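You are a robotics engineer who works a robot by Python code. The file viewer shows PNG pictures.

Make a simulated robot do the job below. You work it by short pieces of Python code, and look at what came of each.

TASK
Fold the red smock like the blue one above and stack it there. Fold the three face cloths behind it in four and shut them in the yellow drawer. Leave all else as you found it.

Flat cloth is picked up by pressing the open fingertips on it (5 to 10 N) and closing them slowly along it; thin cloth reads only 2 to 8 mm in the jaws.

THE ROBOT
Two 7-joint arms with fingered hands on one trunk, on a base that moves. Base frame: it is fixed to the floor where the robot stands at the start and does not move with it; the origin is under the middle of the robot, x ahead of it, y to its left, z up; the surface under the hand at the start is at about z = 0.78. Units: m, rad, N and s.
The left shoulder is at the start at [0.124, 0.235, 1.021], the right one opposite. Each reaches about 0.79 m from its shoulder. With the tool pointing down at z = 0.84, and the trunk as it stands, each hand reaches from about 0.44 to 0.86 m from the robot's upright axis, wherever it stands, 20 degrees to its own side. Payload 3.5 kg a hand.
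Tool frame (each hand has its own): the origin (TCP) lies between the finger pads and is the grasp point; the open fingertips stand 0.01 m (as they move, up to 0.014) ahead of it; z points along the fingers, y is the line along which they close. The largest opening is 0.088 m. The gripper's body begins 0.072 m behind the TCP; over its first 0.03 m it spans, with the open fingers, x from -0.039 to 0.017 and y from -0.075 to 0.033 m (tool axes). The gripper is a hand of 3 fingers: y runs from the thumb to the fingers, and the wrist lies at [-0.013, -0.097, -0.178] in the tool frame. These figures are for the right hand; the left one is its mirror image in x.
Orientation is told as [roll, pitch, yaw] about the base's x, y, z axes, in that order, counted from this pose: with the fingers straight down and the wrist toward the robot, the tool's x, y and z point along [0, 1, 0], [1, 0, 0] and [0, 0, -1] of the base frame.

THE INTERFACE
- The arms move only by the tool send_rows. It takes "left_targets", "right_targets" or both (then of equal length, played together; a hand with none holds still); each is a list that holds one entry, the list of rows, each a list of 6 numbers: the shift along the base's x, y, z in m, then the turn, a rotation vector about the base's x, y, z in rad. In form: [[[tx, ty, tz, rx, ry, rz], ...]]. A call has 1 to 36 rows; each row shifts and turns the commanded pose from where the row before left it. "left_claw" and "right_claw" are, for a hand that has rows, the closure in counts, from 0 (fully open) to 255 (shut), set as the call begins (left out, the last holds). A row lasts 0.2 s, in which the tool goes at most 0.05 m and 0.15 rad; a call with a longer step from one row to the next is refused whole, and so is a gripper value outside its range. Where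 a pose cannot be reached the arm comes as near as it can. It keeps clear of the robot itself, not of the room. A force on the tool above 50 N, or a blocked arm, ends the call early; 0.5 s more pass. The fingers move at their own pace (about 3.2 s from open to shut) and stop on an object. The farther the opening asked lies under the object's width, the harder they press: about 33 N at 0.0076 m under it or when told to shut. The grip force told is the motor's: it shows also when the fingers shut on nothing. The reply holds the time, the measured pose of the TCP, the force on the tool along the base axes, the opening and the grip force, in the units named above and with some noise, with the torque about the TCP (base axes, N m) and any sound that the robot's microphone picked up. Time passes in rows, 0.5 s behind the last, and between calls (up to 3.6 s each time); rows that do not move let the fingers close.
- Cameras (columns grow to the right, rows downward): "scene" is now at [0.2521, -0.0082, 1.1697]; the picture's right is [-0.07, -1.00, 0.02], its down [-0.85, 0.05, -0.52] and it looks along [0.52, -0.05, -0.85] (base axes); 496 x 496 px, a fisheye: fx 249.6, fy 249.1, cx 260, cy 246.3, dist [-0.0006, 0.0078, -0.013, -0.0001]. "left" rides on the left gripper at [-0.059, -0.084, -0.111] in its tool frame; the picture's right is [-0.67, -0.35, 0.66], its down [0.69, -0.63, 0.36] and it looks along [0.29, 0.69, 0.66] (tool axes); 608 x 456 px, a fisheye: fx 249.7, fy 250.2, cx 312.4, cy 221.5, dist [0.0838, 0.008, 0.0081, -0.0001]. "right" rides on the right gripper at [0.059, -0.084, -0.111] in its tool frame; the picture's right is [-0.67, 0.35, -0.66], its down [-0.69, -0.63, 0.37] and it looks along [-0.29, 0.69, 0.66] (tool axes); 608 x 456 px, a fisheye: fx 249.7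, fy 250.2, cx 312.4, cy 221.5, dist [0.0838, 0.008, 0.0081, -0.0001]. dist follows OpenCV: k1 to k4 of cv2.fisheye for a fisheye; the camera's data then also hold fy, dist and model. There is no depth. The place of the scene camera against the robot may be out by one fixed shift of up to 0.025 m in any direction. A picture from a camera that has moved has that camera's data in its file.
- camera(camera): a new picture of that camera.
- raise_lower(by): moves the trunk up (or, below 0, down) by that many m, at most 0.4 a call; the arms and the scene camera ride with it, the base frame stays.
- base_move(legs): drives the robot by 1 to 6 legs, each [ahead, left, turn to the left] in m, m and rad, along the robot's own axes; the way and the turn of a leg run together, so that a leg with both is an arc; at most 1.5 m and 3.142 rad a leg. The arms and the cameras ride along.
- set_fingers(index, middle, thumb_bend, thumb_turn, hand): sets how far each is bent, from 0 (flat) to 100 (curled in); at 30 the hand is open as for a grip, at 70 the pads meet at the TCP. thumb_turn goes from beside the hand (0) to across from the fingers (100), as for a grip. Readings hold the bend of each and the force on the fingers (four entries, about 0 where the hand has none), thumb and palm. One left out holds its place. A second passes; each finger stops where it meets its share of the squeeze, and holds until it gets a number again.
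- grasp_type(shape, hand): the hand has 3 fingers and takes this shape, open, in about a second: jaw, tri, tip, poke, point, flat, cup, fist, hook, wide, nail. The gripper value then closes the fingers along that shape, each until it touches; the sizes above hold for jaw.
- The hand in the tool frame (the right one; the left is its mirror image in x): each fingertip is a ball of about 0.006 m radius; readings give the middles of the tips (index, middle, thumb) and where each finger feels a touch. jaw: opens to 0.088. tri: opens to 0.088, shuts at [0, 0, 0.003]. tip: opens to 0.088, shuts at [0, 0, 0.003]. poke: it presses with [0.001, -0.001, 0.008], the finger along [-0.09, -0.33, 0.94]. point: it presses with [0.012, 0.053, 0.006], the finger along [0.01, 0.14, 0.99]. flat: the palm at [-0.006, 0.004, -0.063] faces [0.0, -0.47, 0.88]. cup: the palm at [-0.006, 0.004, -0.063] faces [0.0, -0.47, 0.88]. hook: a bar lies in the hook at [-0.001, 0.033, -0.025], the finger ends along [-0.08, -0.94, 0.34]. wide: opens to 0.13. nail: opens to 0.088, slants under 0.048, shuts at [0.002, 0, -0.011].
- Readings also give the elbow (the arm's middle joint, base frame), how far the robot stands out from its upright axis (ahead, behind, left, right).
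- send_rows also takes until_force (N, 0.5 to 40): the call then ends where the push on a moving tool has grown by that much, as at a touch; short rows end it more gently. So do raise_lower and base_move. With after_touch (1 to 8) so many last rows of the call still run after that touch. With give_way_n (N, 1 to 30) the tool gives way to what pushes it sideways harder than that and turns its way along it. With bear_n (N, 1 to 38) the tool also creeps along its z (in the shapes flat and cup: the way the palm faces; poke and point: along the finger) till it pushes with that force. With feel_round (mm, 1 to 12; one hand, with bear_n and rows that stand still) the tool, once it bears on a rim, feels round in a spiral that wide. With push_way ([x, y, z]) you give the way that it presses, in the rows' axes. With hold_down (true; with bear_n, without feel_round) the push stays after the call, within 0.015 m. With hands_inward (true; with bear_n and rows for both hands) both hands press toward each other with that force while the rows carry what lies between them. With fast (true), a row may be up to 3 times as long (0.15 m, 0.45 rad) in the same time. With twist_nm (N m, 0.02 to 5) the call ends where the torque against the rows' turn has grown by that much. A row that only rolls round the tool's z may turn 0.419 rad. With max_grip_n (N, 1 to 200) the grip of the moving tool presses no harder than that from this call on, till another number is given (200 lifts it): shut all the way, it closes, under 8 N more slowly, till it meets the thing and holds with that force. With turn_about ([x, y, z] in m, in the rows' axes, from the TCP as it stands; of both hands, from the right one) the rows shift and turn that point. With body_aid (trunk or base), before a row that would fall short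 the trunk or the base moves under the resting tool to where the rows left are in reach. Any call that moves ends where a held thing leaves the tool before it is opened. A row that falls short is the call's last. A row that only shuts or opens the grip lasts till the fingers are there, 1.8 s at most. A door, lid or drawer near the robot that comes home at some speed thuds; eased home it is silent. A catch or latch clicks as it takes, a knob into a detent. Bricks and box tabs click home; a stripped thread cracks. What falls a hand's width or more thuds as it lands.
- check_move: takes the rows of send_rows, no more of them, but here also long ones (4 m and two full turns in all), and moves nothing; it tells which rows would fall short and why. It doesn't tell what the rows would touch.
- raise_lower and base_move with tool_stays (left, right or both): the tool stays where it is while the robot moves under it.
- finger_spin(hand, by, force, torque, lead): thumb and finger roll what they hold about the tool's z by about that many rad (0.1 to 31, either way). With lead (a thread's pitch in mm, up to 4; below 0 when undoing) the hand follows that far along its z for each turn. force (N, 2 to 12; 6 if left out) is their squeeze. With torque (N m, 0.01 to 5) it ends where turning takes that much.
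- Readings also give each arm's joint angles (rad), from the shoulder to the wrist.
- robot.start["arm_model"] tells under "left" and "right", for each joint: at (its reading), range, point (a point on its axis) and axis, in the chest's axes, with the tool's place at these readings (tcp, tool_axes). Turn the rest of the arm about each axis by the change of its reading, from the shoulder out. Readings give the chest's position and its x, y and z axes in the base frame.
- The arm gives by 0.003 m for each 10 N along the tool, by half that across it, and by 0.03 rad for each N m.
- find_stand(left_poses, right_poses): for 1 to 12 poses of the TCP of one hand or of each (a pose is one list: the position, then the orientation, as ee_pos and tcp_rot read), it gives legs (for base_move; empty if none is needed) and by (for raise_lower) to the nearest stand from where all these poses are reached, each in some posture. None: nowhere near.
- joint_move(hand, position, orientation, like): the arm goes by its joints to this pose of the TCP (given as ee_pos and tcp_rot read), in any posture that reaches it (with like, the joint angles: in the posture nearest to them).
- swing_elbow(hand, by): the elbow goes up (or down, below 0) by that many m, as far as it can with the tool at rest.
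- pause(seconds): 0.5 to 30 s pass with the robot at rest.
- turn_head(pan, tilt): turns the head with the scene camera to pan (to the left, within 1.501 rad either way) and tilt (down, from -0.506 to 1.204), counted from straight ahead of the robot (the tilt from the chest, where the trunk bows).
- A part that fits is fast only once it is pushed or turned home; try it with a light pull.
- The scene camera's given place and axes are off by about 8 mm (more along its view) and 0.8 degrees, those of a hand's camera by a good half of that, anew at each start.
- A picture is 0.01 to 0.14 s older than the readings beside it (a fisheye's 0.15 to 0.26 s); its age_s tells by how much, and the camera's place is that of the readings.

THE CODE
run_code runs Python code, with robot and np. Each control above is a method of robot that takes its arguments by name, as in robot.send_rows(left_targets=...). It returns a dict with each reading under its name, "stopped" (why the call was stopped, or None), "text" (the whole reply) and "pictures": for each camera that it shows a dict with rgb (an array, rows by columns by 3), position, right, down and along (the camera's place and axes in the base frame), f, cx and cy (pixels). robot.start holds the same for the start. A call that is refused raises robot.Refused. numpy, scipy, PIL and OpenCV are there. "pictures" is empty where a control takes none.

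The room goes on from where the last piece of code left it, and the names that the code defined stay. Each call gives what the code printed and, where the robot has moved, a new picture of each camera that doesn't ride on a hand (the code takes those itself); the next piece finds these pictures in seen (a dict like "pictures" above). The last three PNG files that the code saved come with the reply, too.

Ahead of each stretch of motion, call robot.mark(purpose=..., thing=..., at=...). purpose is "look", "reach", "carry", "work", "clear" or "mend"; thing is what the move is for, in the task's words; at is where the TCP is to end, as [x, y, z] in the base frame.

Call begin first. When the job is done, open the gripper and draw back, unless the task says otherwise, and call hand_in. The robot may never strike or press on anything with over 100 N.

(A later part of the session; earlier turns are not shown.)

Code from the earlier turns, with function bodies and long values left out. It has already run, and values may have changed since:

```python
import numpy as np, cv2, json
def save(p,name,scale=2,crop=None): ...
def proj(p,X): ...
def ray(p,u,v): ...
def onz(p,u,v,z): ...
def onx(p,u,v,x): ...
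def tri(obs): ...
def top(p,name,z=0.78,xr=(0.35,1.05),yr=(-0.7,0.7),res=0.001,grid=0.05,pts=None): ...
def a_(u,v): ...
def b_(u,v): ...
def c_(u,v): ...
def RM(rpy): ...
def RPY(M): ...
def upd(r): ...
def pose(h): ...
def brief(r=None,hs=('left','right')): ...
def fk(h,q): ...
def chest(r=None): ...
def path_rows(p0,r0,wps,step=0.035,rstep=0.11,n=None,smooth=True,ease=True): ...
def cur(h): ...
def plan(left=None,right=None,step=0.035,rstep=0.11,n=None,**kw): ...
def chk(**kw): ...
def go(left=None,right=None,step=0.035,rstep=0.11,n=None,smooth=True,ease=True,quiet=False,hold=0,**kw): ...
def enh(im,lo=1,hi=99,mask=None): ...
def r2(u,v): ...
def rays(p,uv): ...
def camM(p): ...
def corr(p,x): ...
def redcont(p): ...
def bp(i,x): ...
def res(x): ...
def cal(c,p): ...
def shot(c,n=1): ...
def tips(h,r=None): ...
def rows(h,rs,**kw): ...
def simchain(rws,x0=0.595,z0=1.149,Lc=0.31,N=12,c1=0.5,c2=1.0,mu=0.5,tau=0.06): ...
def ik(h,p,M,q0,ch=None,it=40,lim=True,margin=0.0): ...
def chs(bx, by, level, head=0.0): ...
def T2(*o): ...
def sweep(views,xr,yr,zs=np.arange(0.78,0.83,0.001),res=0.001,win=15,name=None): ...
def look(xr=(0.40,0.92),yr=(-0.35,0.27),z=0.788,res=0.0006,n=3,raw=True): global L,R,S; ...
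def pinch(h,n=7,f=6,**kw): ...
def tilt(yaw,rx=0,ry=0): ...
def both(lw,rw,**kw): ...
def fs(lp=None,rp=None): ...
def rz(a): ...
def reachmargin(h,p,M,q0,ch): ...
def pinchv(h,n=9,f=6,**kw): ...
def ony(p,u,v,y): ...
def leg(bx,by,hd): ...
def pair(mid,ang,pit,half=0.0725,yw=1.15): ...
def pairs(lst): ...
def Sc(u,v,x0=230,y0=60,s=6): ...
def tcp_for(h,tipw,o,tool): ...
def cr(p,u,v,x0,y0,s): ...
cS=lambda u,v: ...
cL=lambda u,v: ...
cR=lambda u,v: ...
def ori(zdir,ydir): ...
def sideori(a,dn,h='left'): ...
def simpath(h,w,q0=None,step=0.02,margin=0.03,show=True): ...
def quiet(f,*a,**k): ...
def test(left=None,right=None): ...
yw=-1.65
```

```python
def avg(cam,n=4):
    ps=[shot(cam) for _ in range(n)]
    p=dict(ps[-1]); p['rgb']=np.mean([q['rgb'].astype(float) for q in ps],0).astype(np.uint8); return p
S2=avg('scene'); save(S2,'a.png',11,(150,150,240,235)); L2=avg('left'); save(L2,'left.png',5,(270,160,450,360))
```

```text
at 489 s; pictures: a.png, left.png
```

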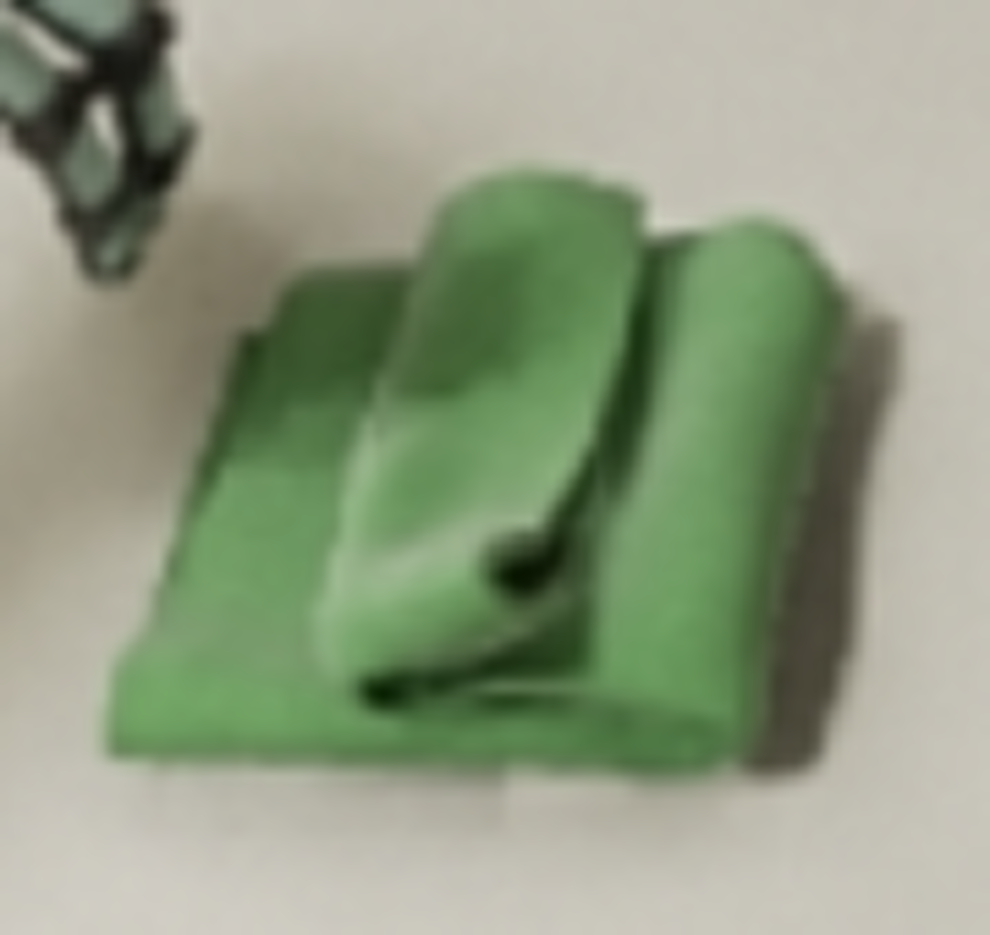

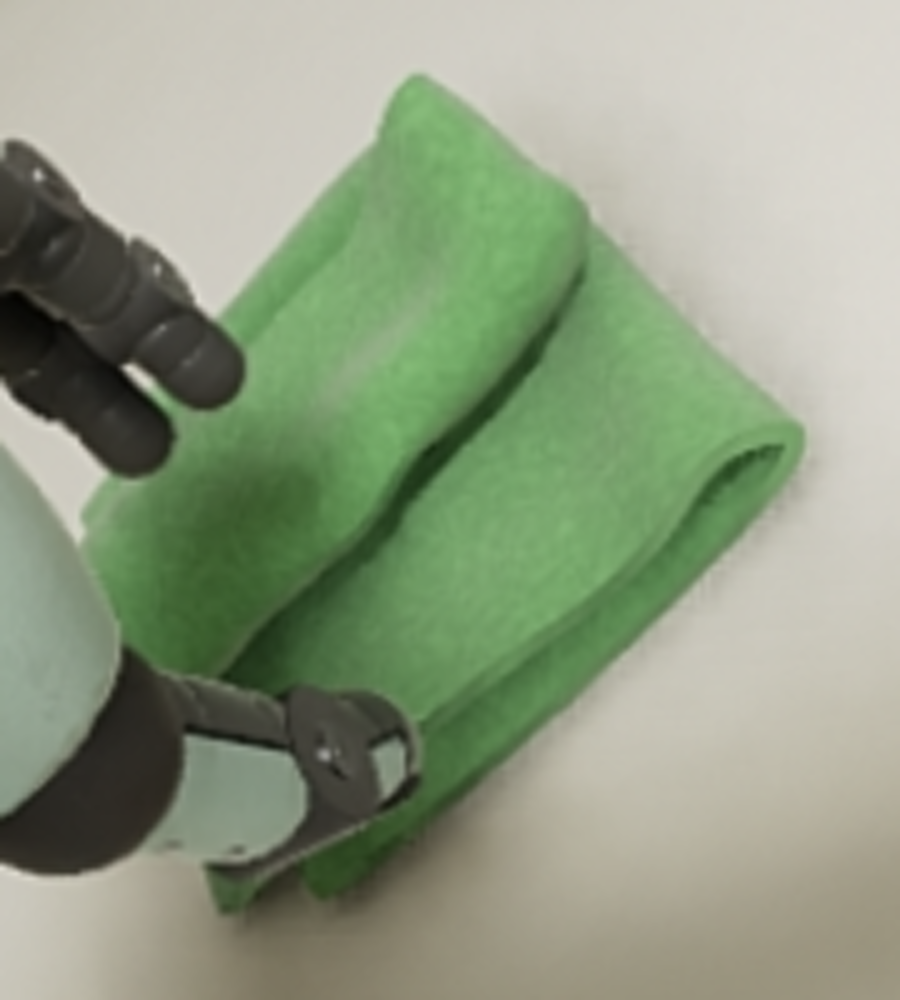

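```python
def P(p,u,v,x0,y0,s): return (p,x0+u/s,y0+v/s,1)
print('near tip',T2(P(S2,520,530,150,150,11),P(L2,418,78,270,160,5)))
print('far corner',T2(P(S2,640,190,150,150,11),P(L2,84,520,270,160,5)))
print('apex near',T2(P(S2,330,660,150,150,11),P(L2,585,215,270,160,5)))
for z in (0.81,0.82): print(z,'edge mid',onz(S2,150+600/11,150+420/11,z),'valley',onz(S2,150+630/11,150+500/11,z),'loop',onz(S2,150+720/11,150+500/11,z))
print(onz(S2,150+110/11,150+755/11,0.785))
```

```text
near tip (array([0.6359, 0.1159, 0.8373]), array([0.0076, 0.0076]))
far corner (array([0.7563, 0.1112, 0.8185]), array([0.0027, 0.0027]))
apex near (array([0.6322, 0.1555, 0.8128]), array([0.0046, 0.0046]))
0.81 edge mid [0.70039292 0.11240724 0.81      ] valley [0.67834769 0.10342755 0.81      ] loop [0.67778198 0.08598125 0.81      ]
0.82 edge mid [0.69018703 0.10932184 0.82      ] valley [0.66873473 0.10058368 0.82      ] loop [0.66818424 0.08360662 0.82      ]
[0.63891378 0.20788276 0.785     ]
at 489 s; pictures: none, as the robot has not moved
```

```python
o=tilt(yw,0.25,0)
robot.mark(purpose='mend',thing='green face cloth',at=[0.68,0.136,0.822])
r=go(left=[((0.683,0.15,0.865),tilt(yw,0.15,0)),((0.68,0.136,0.84),o),((0.68,0.136,0.821),o)],left_claw=60,step=0.022)
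print(tips('left'))
look((0.5,0.9),(-0.05,0.35),0.785)
```

```text
t 490.5 stopped None base [0.0713, 0.004, 0.0] trunk [-0.128, 0.327]
  left [0.68, 0.1357, 0.8214] [-0.016, 0.253, -1.66] F [-0.6, 0.8, 0.0] w 0.0672 g 0.0 ff [0.0, 0.0, 0.0, 0.0, 0.0, 0.0] elb [0.463, 0.349, 0.983] q [1.456, 0.747, -0.869, 1.246, 2.168, -1.82, -0.347]
  > left joints allow a turn about the tool's z of: [0.873, -3.142]
  > stops so far: 1
[[0.67177081 0.09938991 0.80791343]
 [0.68532941 0.0971095  0.80803174]
 [0.68341095 0.17419548 0.82932611]]
at 491 s; pictures: scene, a.png, left.png, right.png
```

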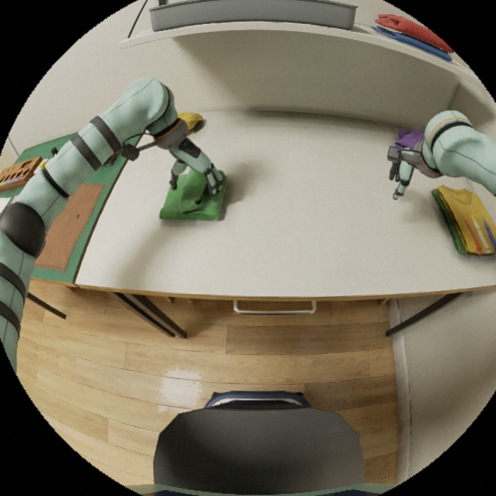

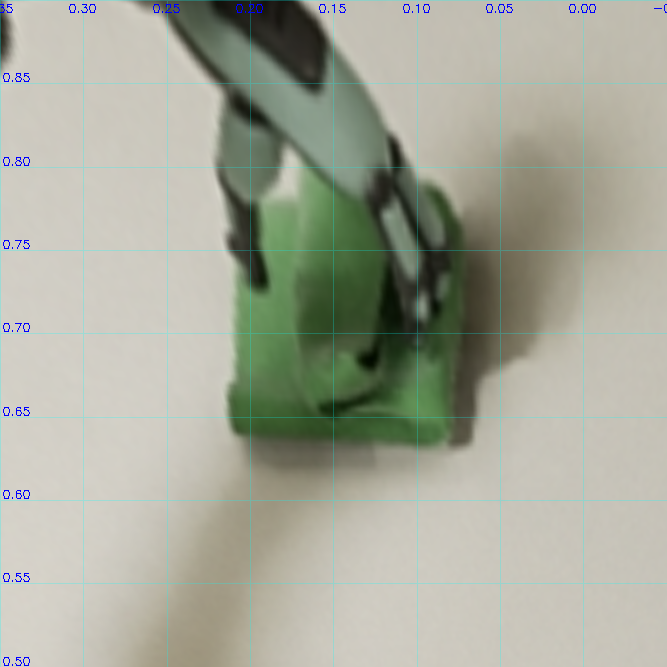

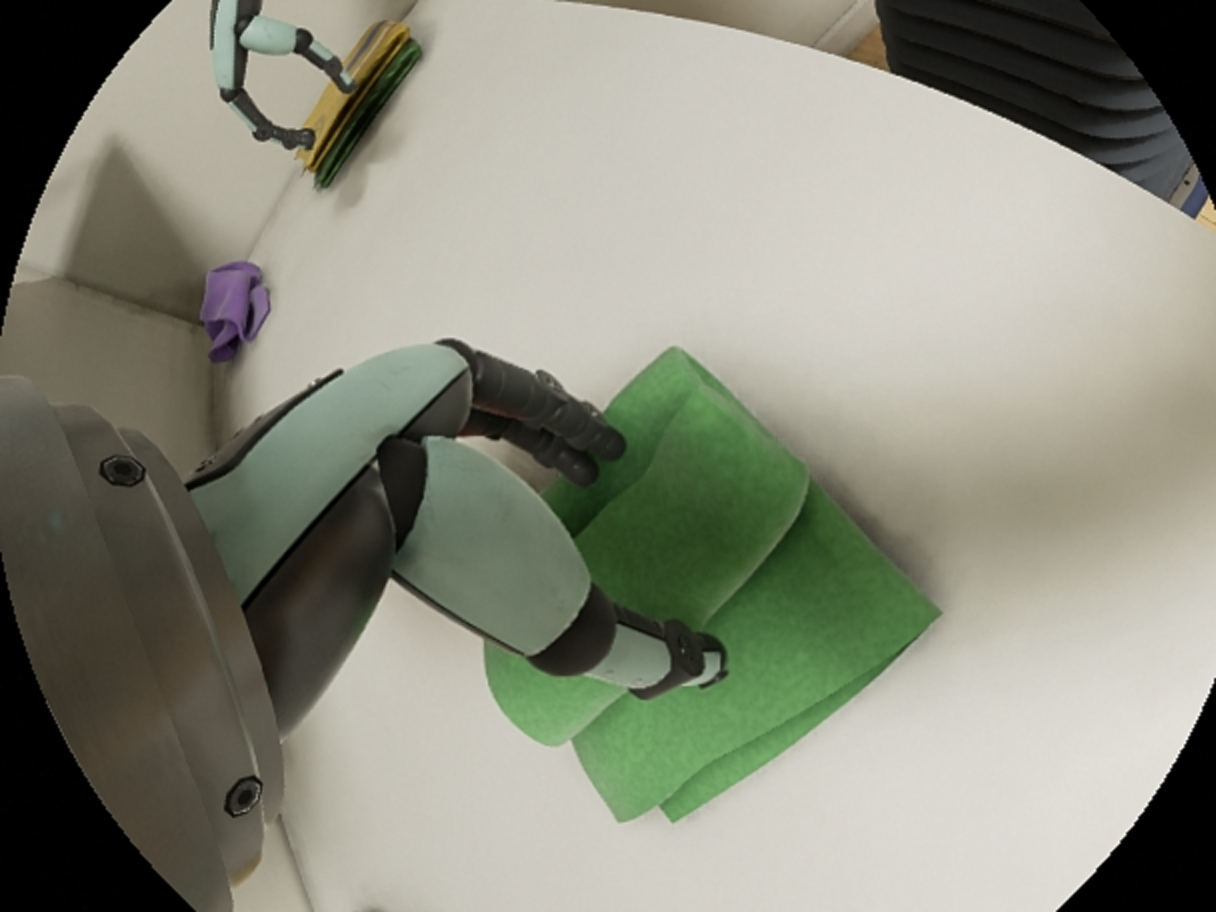

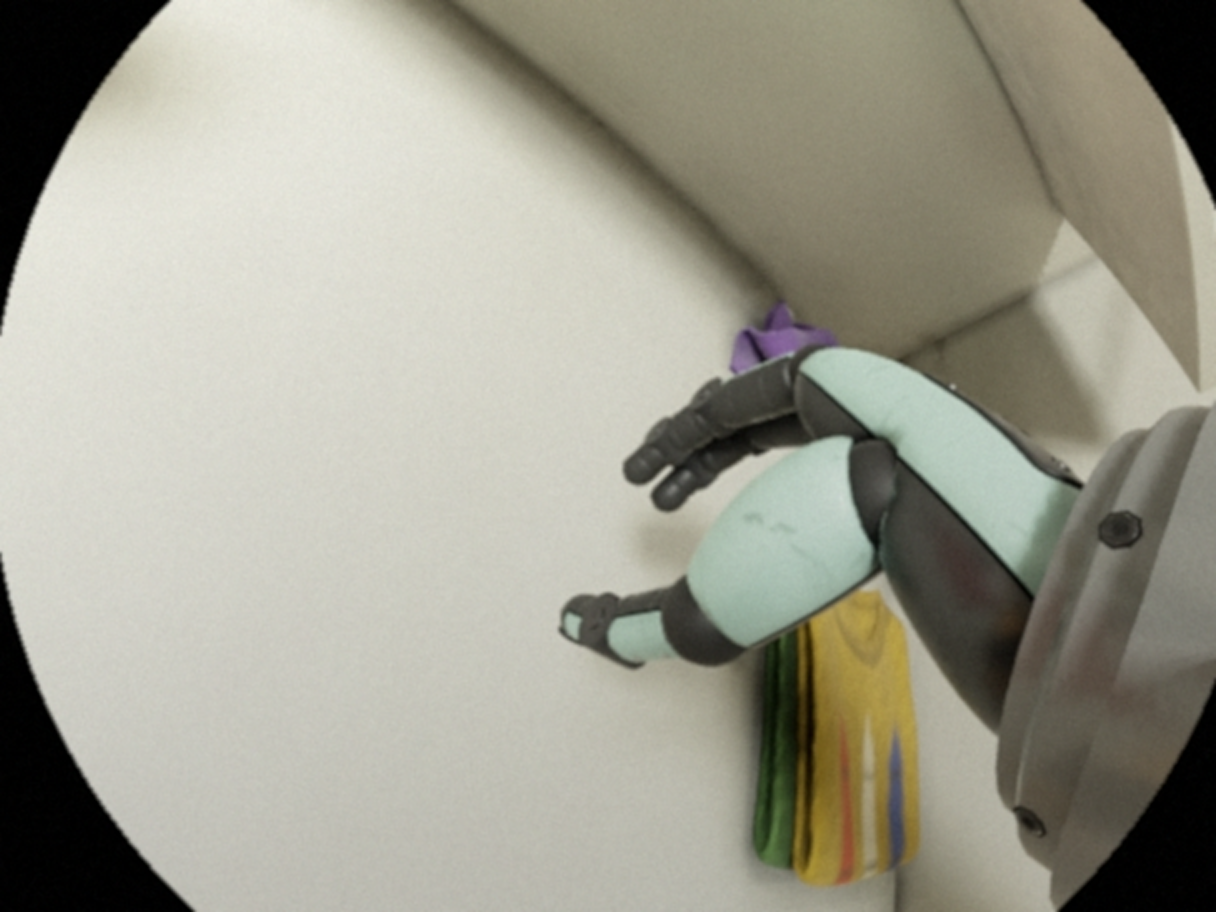

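```python
def tp(y,z,x=0.68): return ((x,y+0.038,z+0.013),o)
r=go(left=[tp(0.105,0.805),tp(0.122,0.806),tp(0.138,0.818,0.681),tp(0.16,0.83,0.682),tp(0.19,0.828,0.684),tp(0.215,0.85,0.686)],step=0.012)
look((0.5,0.9),(-0.05,0.35),0.785)
```

```text
t 493.6 stopped None base [0.0713, 0.004, 0.0] trunk [-0.128, 0.327]
  left [0.6856, 0.2532, 0.8637] [-0.024, 0.251, -1.653] F [-1.1, 0.3, -0.7] w 0.0672 g 0.1 ff [0.1, 0.0, 0.0, 0.0, 0.0, 0.1] elb [0.439, 0.405, 1.012] q [1.449, 0.965, -0.808, 1.192, 2.374, -1.997, -0.459]
  > left joints allow a turn about the tool's z of: [0.698, -2.618]
  > stops so far: 1
at 494 s; pictures: scene, a.png, left.png, right.png
```

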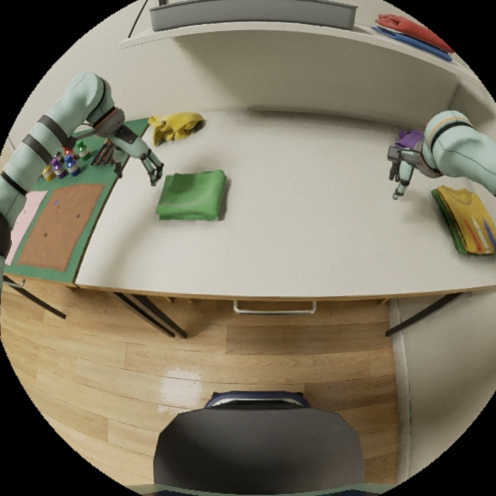

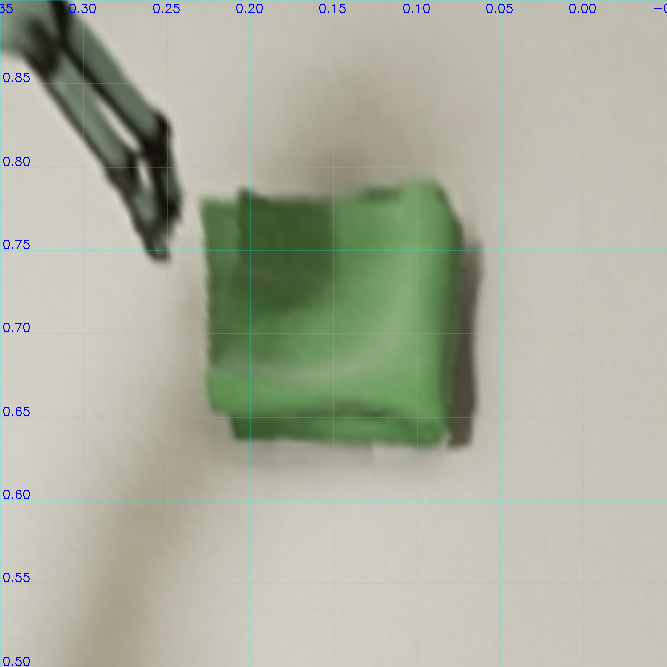

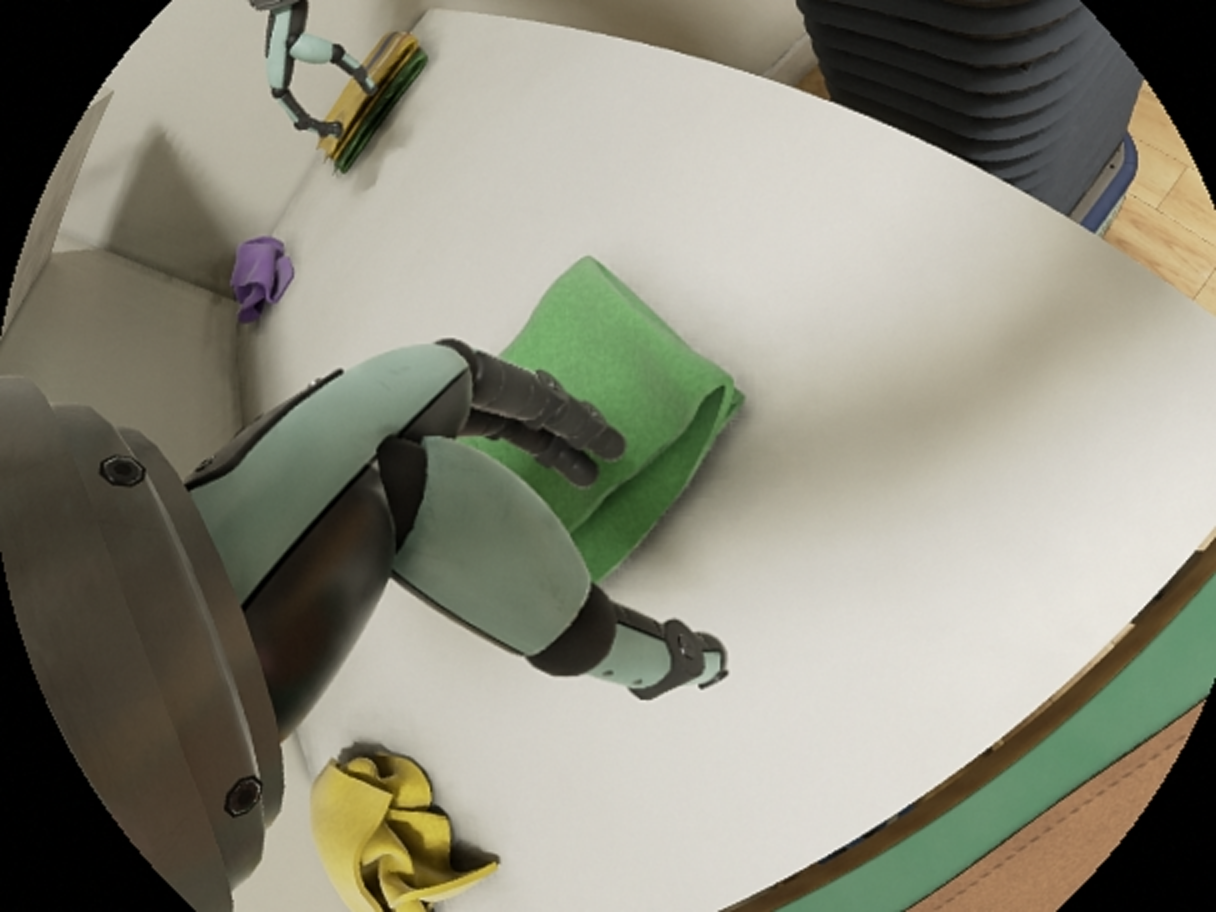

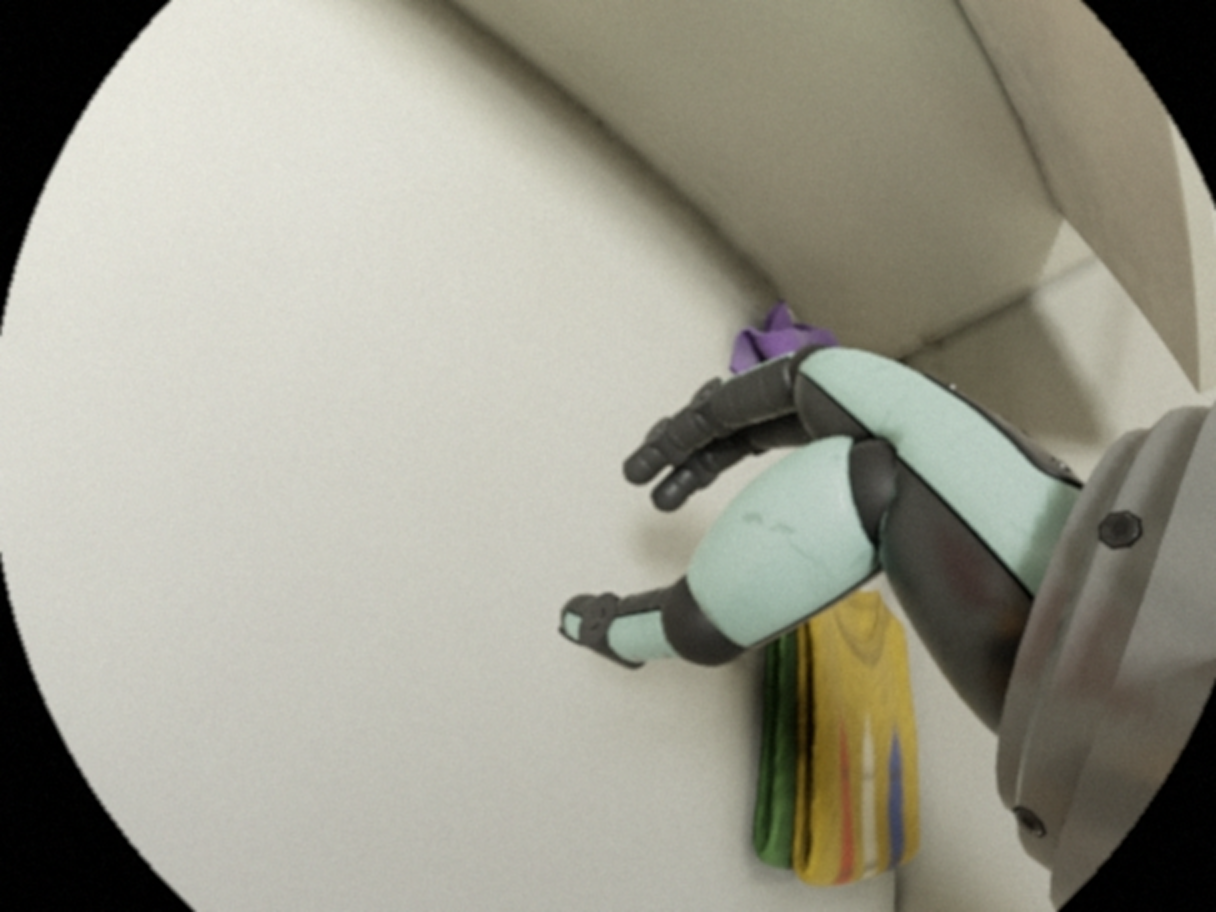

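```python
print(sideori(0.08,0.45)); print(RM(sideori(0.08,0.45)[1]))
print(RM(tilt(0,0,0))); print(leg(0.20,-0.10,0))
save(avg('left'),'left.png',6,(100,100,180,180)); save(avg('right'),'right.png',6,(340,130,440,210))
```

```text
(array([ 0.07195895, -0.89756721, -0.43496553]), (np.float64(-1.1207963267948966), np.float64(0.0), np.float64(0.08000000000000007)))
[[-0.03476014  0.99680171  0.07195895]
 [ 0.43357439  0.07991469 -0.89756721]
 [-0.9004471   0.         -0.43496553]]
[[ 0.  1.  0.]
 [ 1.  0.  0.]
 [ 0.  0. -1.]]
[0.1287, -0.10400000000000001, 0.0]
at 494 s; pictures: left.png, right.png
```

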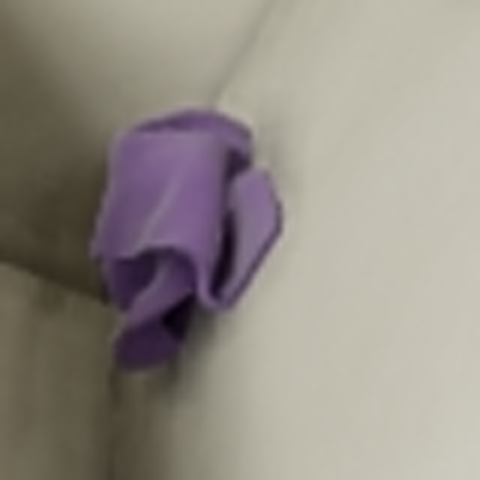

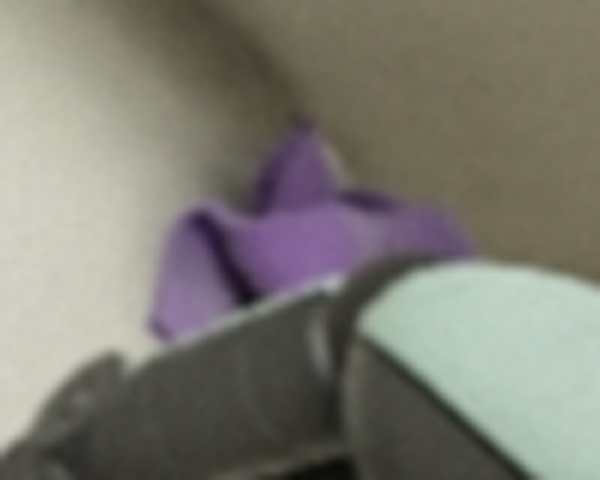

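```python
zd,SO=sideori(0.08,0.45)
Lw=[((0.62,0.19,0.92),tilt(-0.8,-0.3,0)),((0.57,0.10,0.96),SO)]
test(left=Lw)
```

```text
every row is in reach
left fingertips at the last pose, as now bent (base frame): [[0.611, 0.098, 0.962], [0.61, 0.105, 0.95], [0.531, 0.095, 0.958]]
left elbow zmin 0.966 ymin 0.407 ymax 0.510 end [0.321 0.502 0.966] err 0.0002 q [ 0.85  1.26 -0.47  2.35  1.11 -0.79  2.08]
at 494 s; pictures: scene
```

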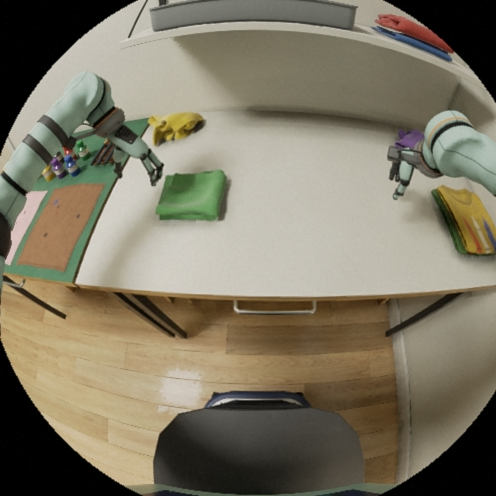

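```python
robot.mark(purpose='reach',thing='purple face cloth',at=[0.79,-0.375,0.87])
r=go(left=Lw,left_claw=150,step=0.04,rstep=0.13,quiet=True)
r=robot.base_move(legs=[leg(0.20,-0.10,0)]); upd(r); brief()
look((0.75,1.1),(-0.7,-0.3),0.79)
```

```text
t 499.4 stopped None base [0.1984, -0.1012, 0.002] trunk [-0.128, 0.326]
  left [0.6996, -0.0042, 0.9587] [-1.117, 0.005, 0.08] F [-0.7, 1.6, 1.7] w 0.0344 g 0.0 ff [0.0, 0.1, 0.0, 0.2, 0.0, 0.1] elb [0.448, 0.399, 0.968] q [0.846, 1.269, -0.459, 2.361, 1.108, -0.794, 2.086]
  right [0.7897, -0.3733, 0.8688] [0.0, 0.002, -0.299] F [1.3, 1.5, 1.4] w 0.0428 g 0.0 ff [0.0, 0.0, 0.0, 0.0, 0.0, 0.1] elb [0.501, -0.573, 1.073] q [1.529, 1.374, -1.192, 1.977, 1.47, -1.567, 1.833]
  > stops so far: 1
at 499 s; pictures: scene, a.png, left.png, right.png
```

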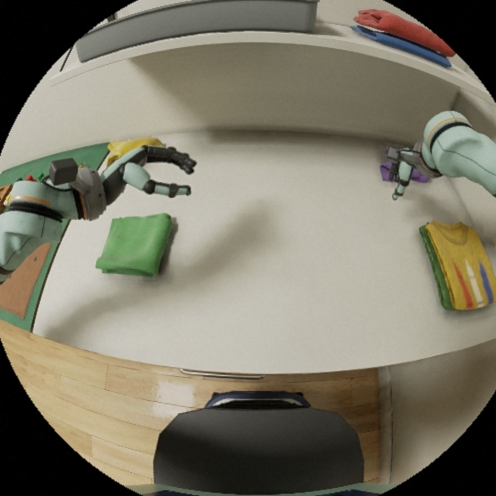

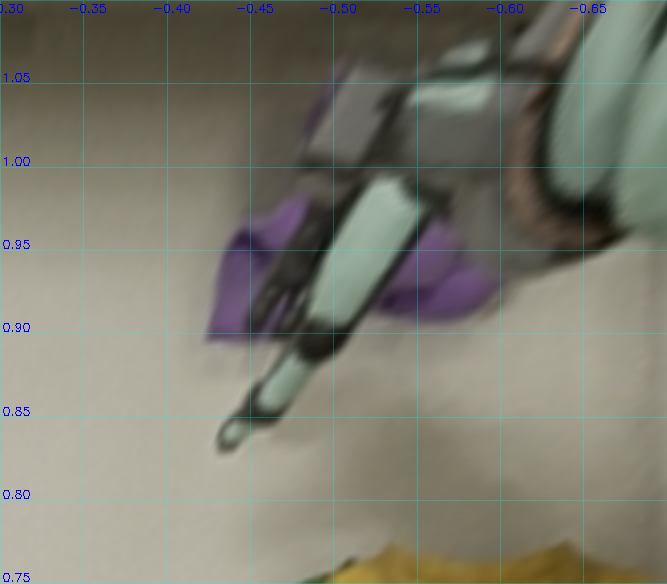

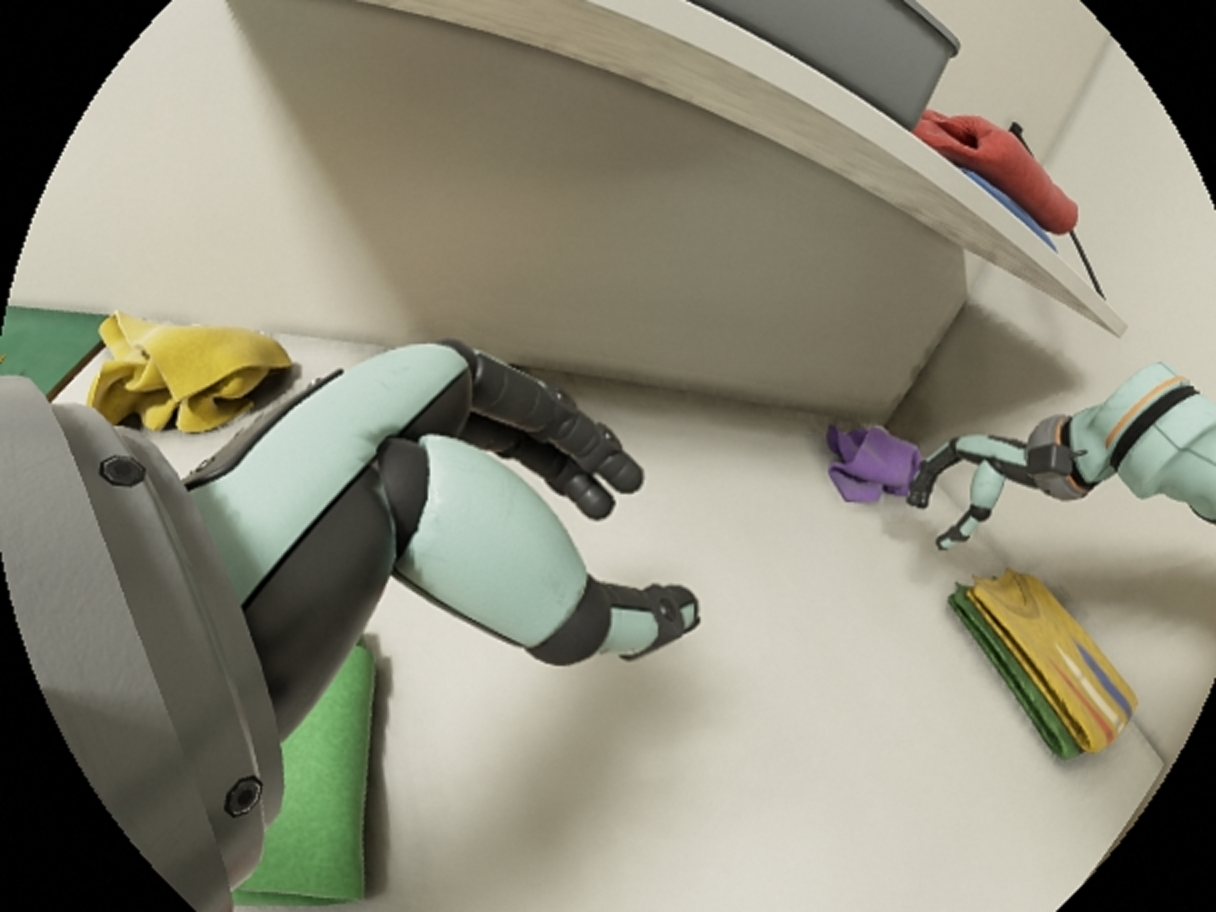

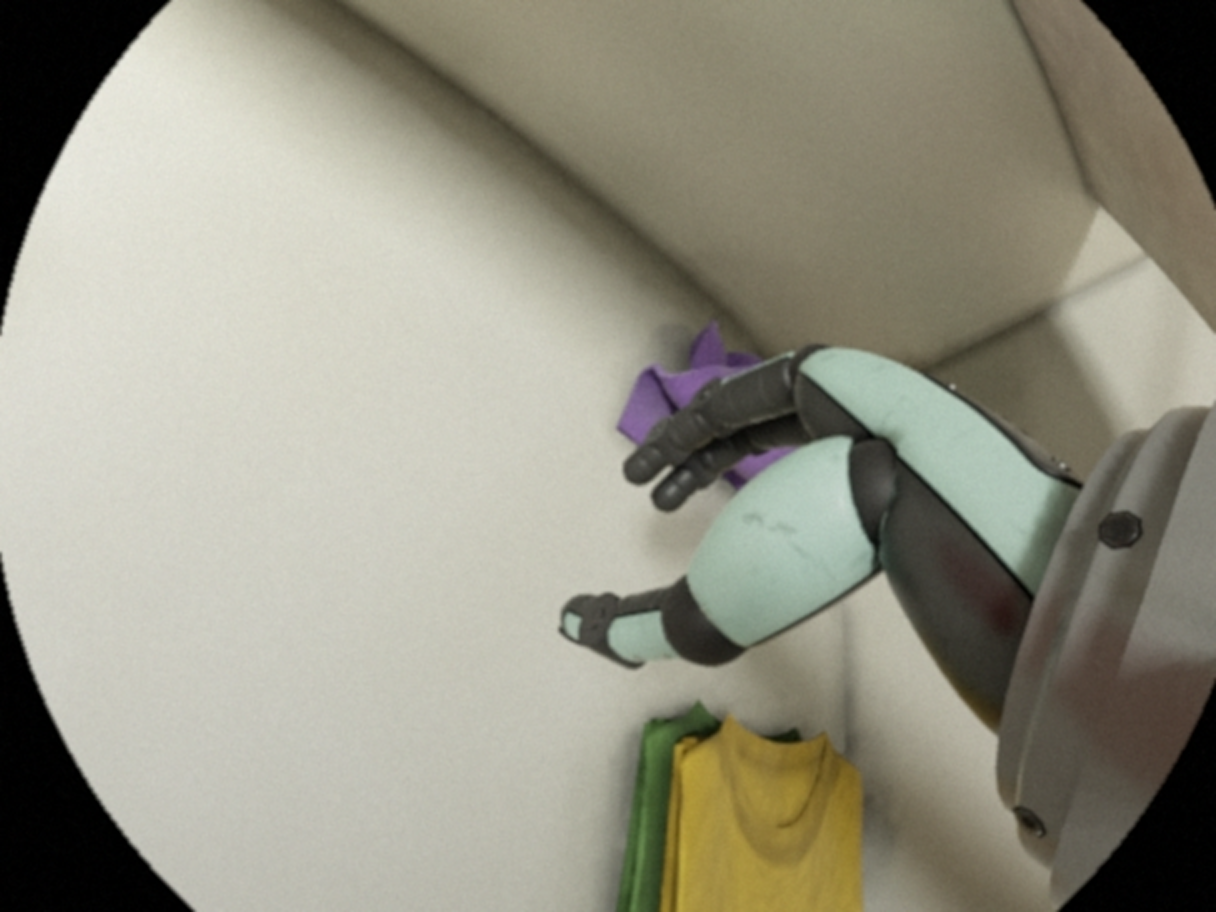

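```python
L2=avg('left',6); R2=avg('right',6); S2=avg('scene',6)
save(L2,'left.png',14,(405,200,475,265)); save(R2,'right.png',9,(295,150,405,255)); save(S2,'a.png',14,(370,135,440,200))
print(onz(R2,618/2,429/2,0.785))
```

```text
[ 0.90084579 -0.42843134  0.785     ]
at 499 s; pictures: left.png, right.png, a.png
```

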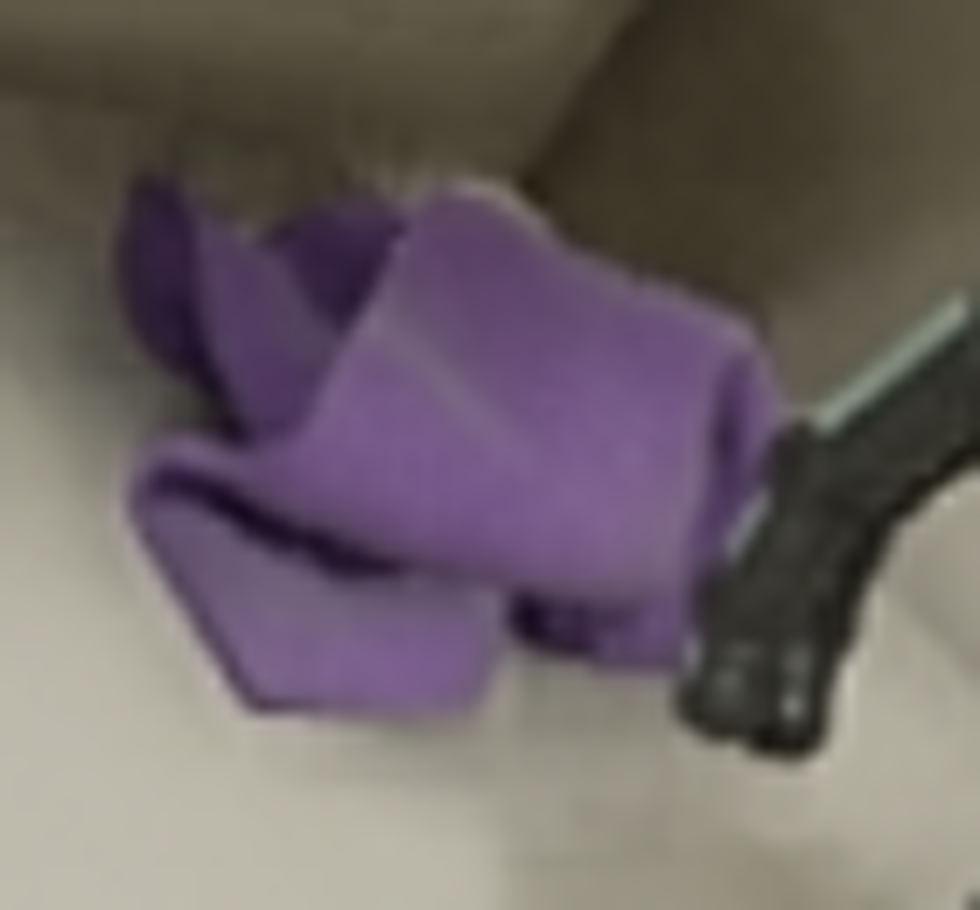

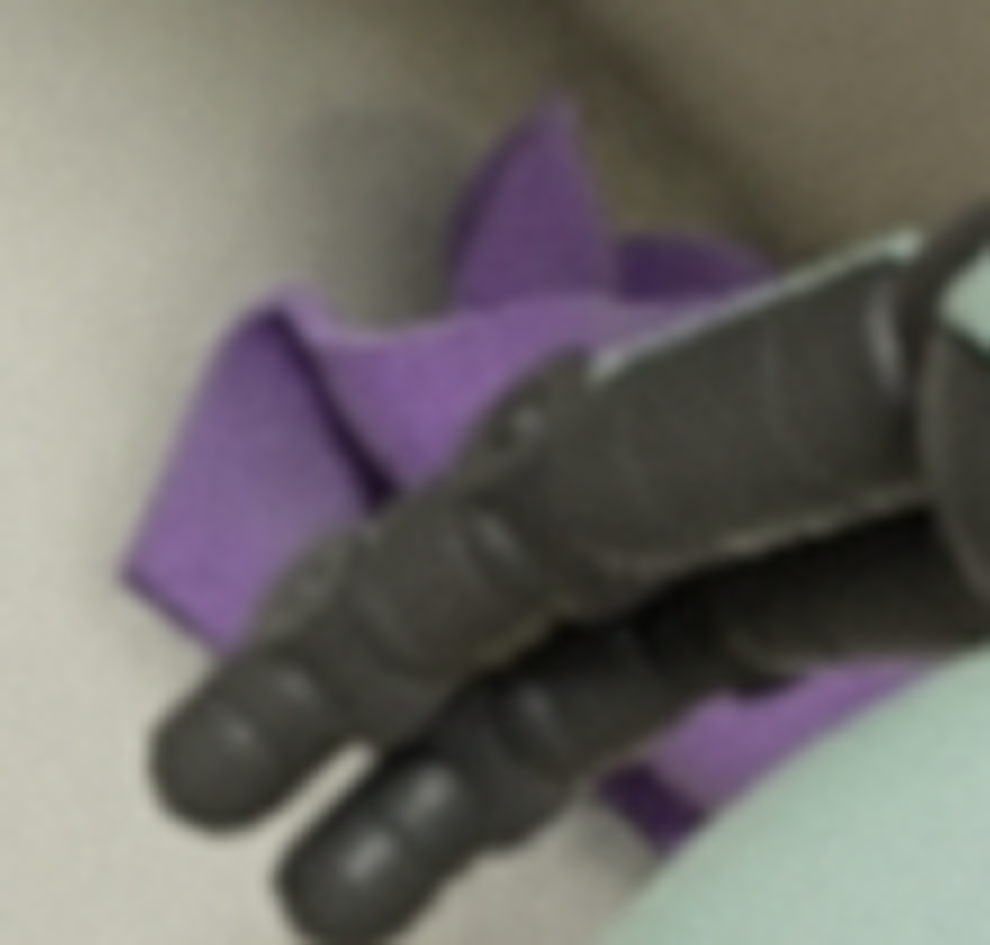

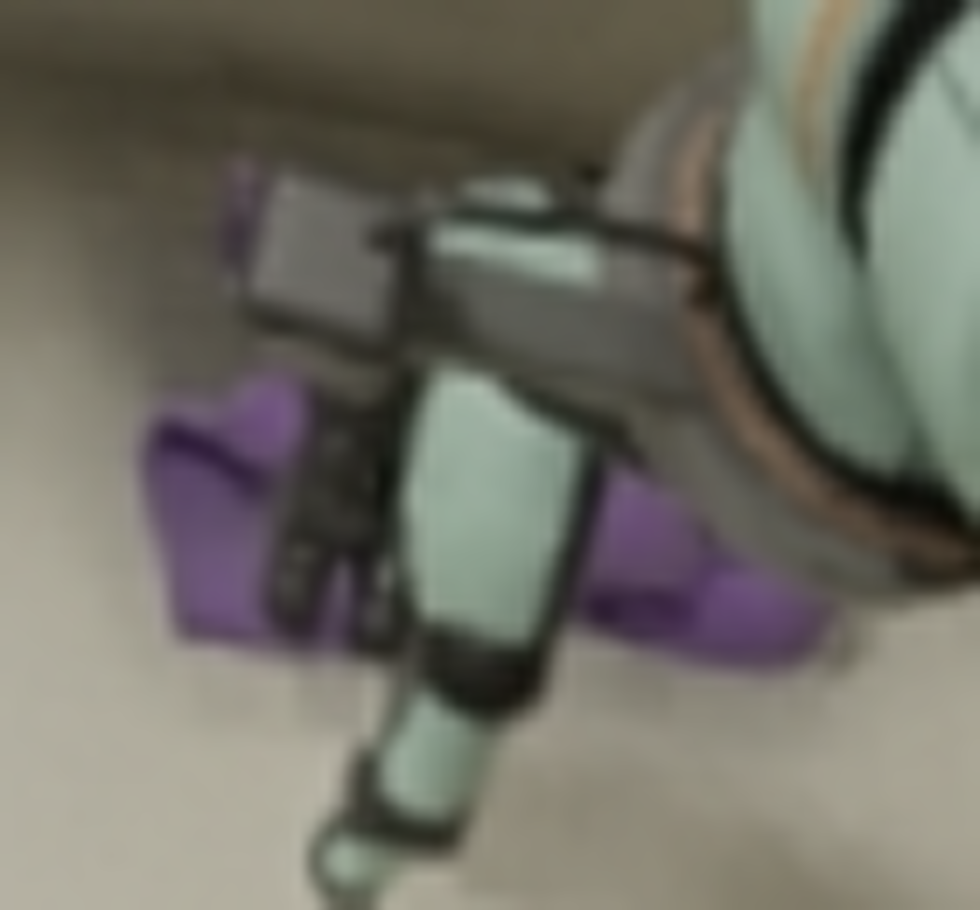

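```python
Rw=[((0.86,-0.41,0.85),tilt(-0.55,0,0)),((0.915,-0.447,0.828),tilt(-0.75,0,0))]
test(right=Rw+[((0.922,-0.452,0.792),tilt(-0.75,0,0))])
```

```text
every row is in reach
right fingertips at the last pose, as now bent (base frame): [[0.944, -0.467, 0.79], [0.935, -0.478, 0.789], [0.9, -0.433, 0.791]]
right elbow zmin 1.014 ymin -0.569 ymax -0.492 end [ 0.575 -0.492  1.014] err 0.0002 q [ 1.51  0.96 -1.26  1.09  1.33 -1.45  1.78]
at 499 s; pictures: scene
```

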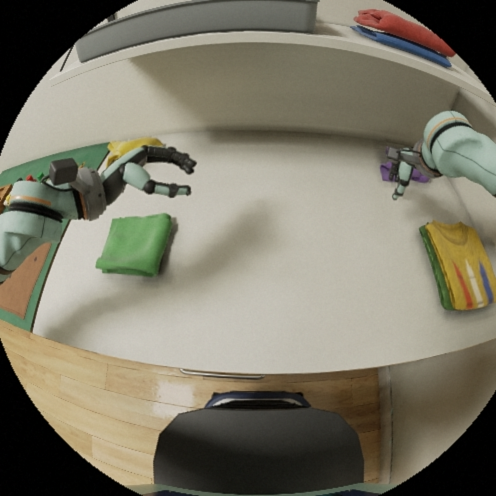

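```python
robot.mark(purpose='reach',thing='purple face cloth',at=[0.915,-0.447,0.835])
Rw=[((0.86,-0.41,0.85),tilt(-0.55,0,0)),((0.912,-0.445,0.835),tilt(-0.75,0,0))]
r=go(right=Rw,right_claw=140)
R3=avg('right',6); save(R3,'right.png',4,(200,130,440,360)); top(R3,'a.png',0.788,(0.86,1.04),(-0.58,-0.38),0.00025,0.02)
L3=avg('left',6); save(L3,'left.png',10,(395,185,495,275))
```

```text
t 501.8 stopped None base [0.1982, -0.101, 0.002] trunk [-0.128, 0.326]
  right [0.9111, -0.4453, 0.8357] [0.0, 0.003, -0.747] F [2.0, 1.0, 0.9] w 0.0396 g 0.1 ff [0.1, 0.0, 0.1, 0.0, 0.0, 0.1] elb [0.566, -0.507, 1.038] q [1.56, 1.045, -1.225, 1.229, 1.415, -1.592, 1.845]
  > right joints allow a turn about the tool's z of: [0.873, -1.745]
  > stops so far: 1
at 502 s; pictures: scene, right.png, a.png, left.png
```

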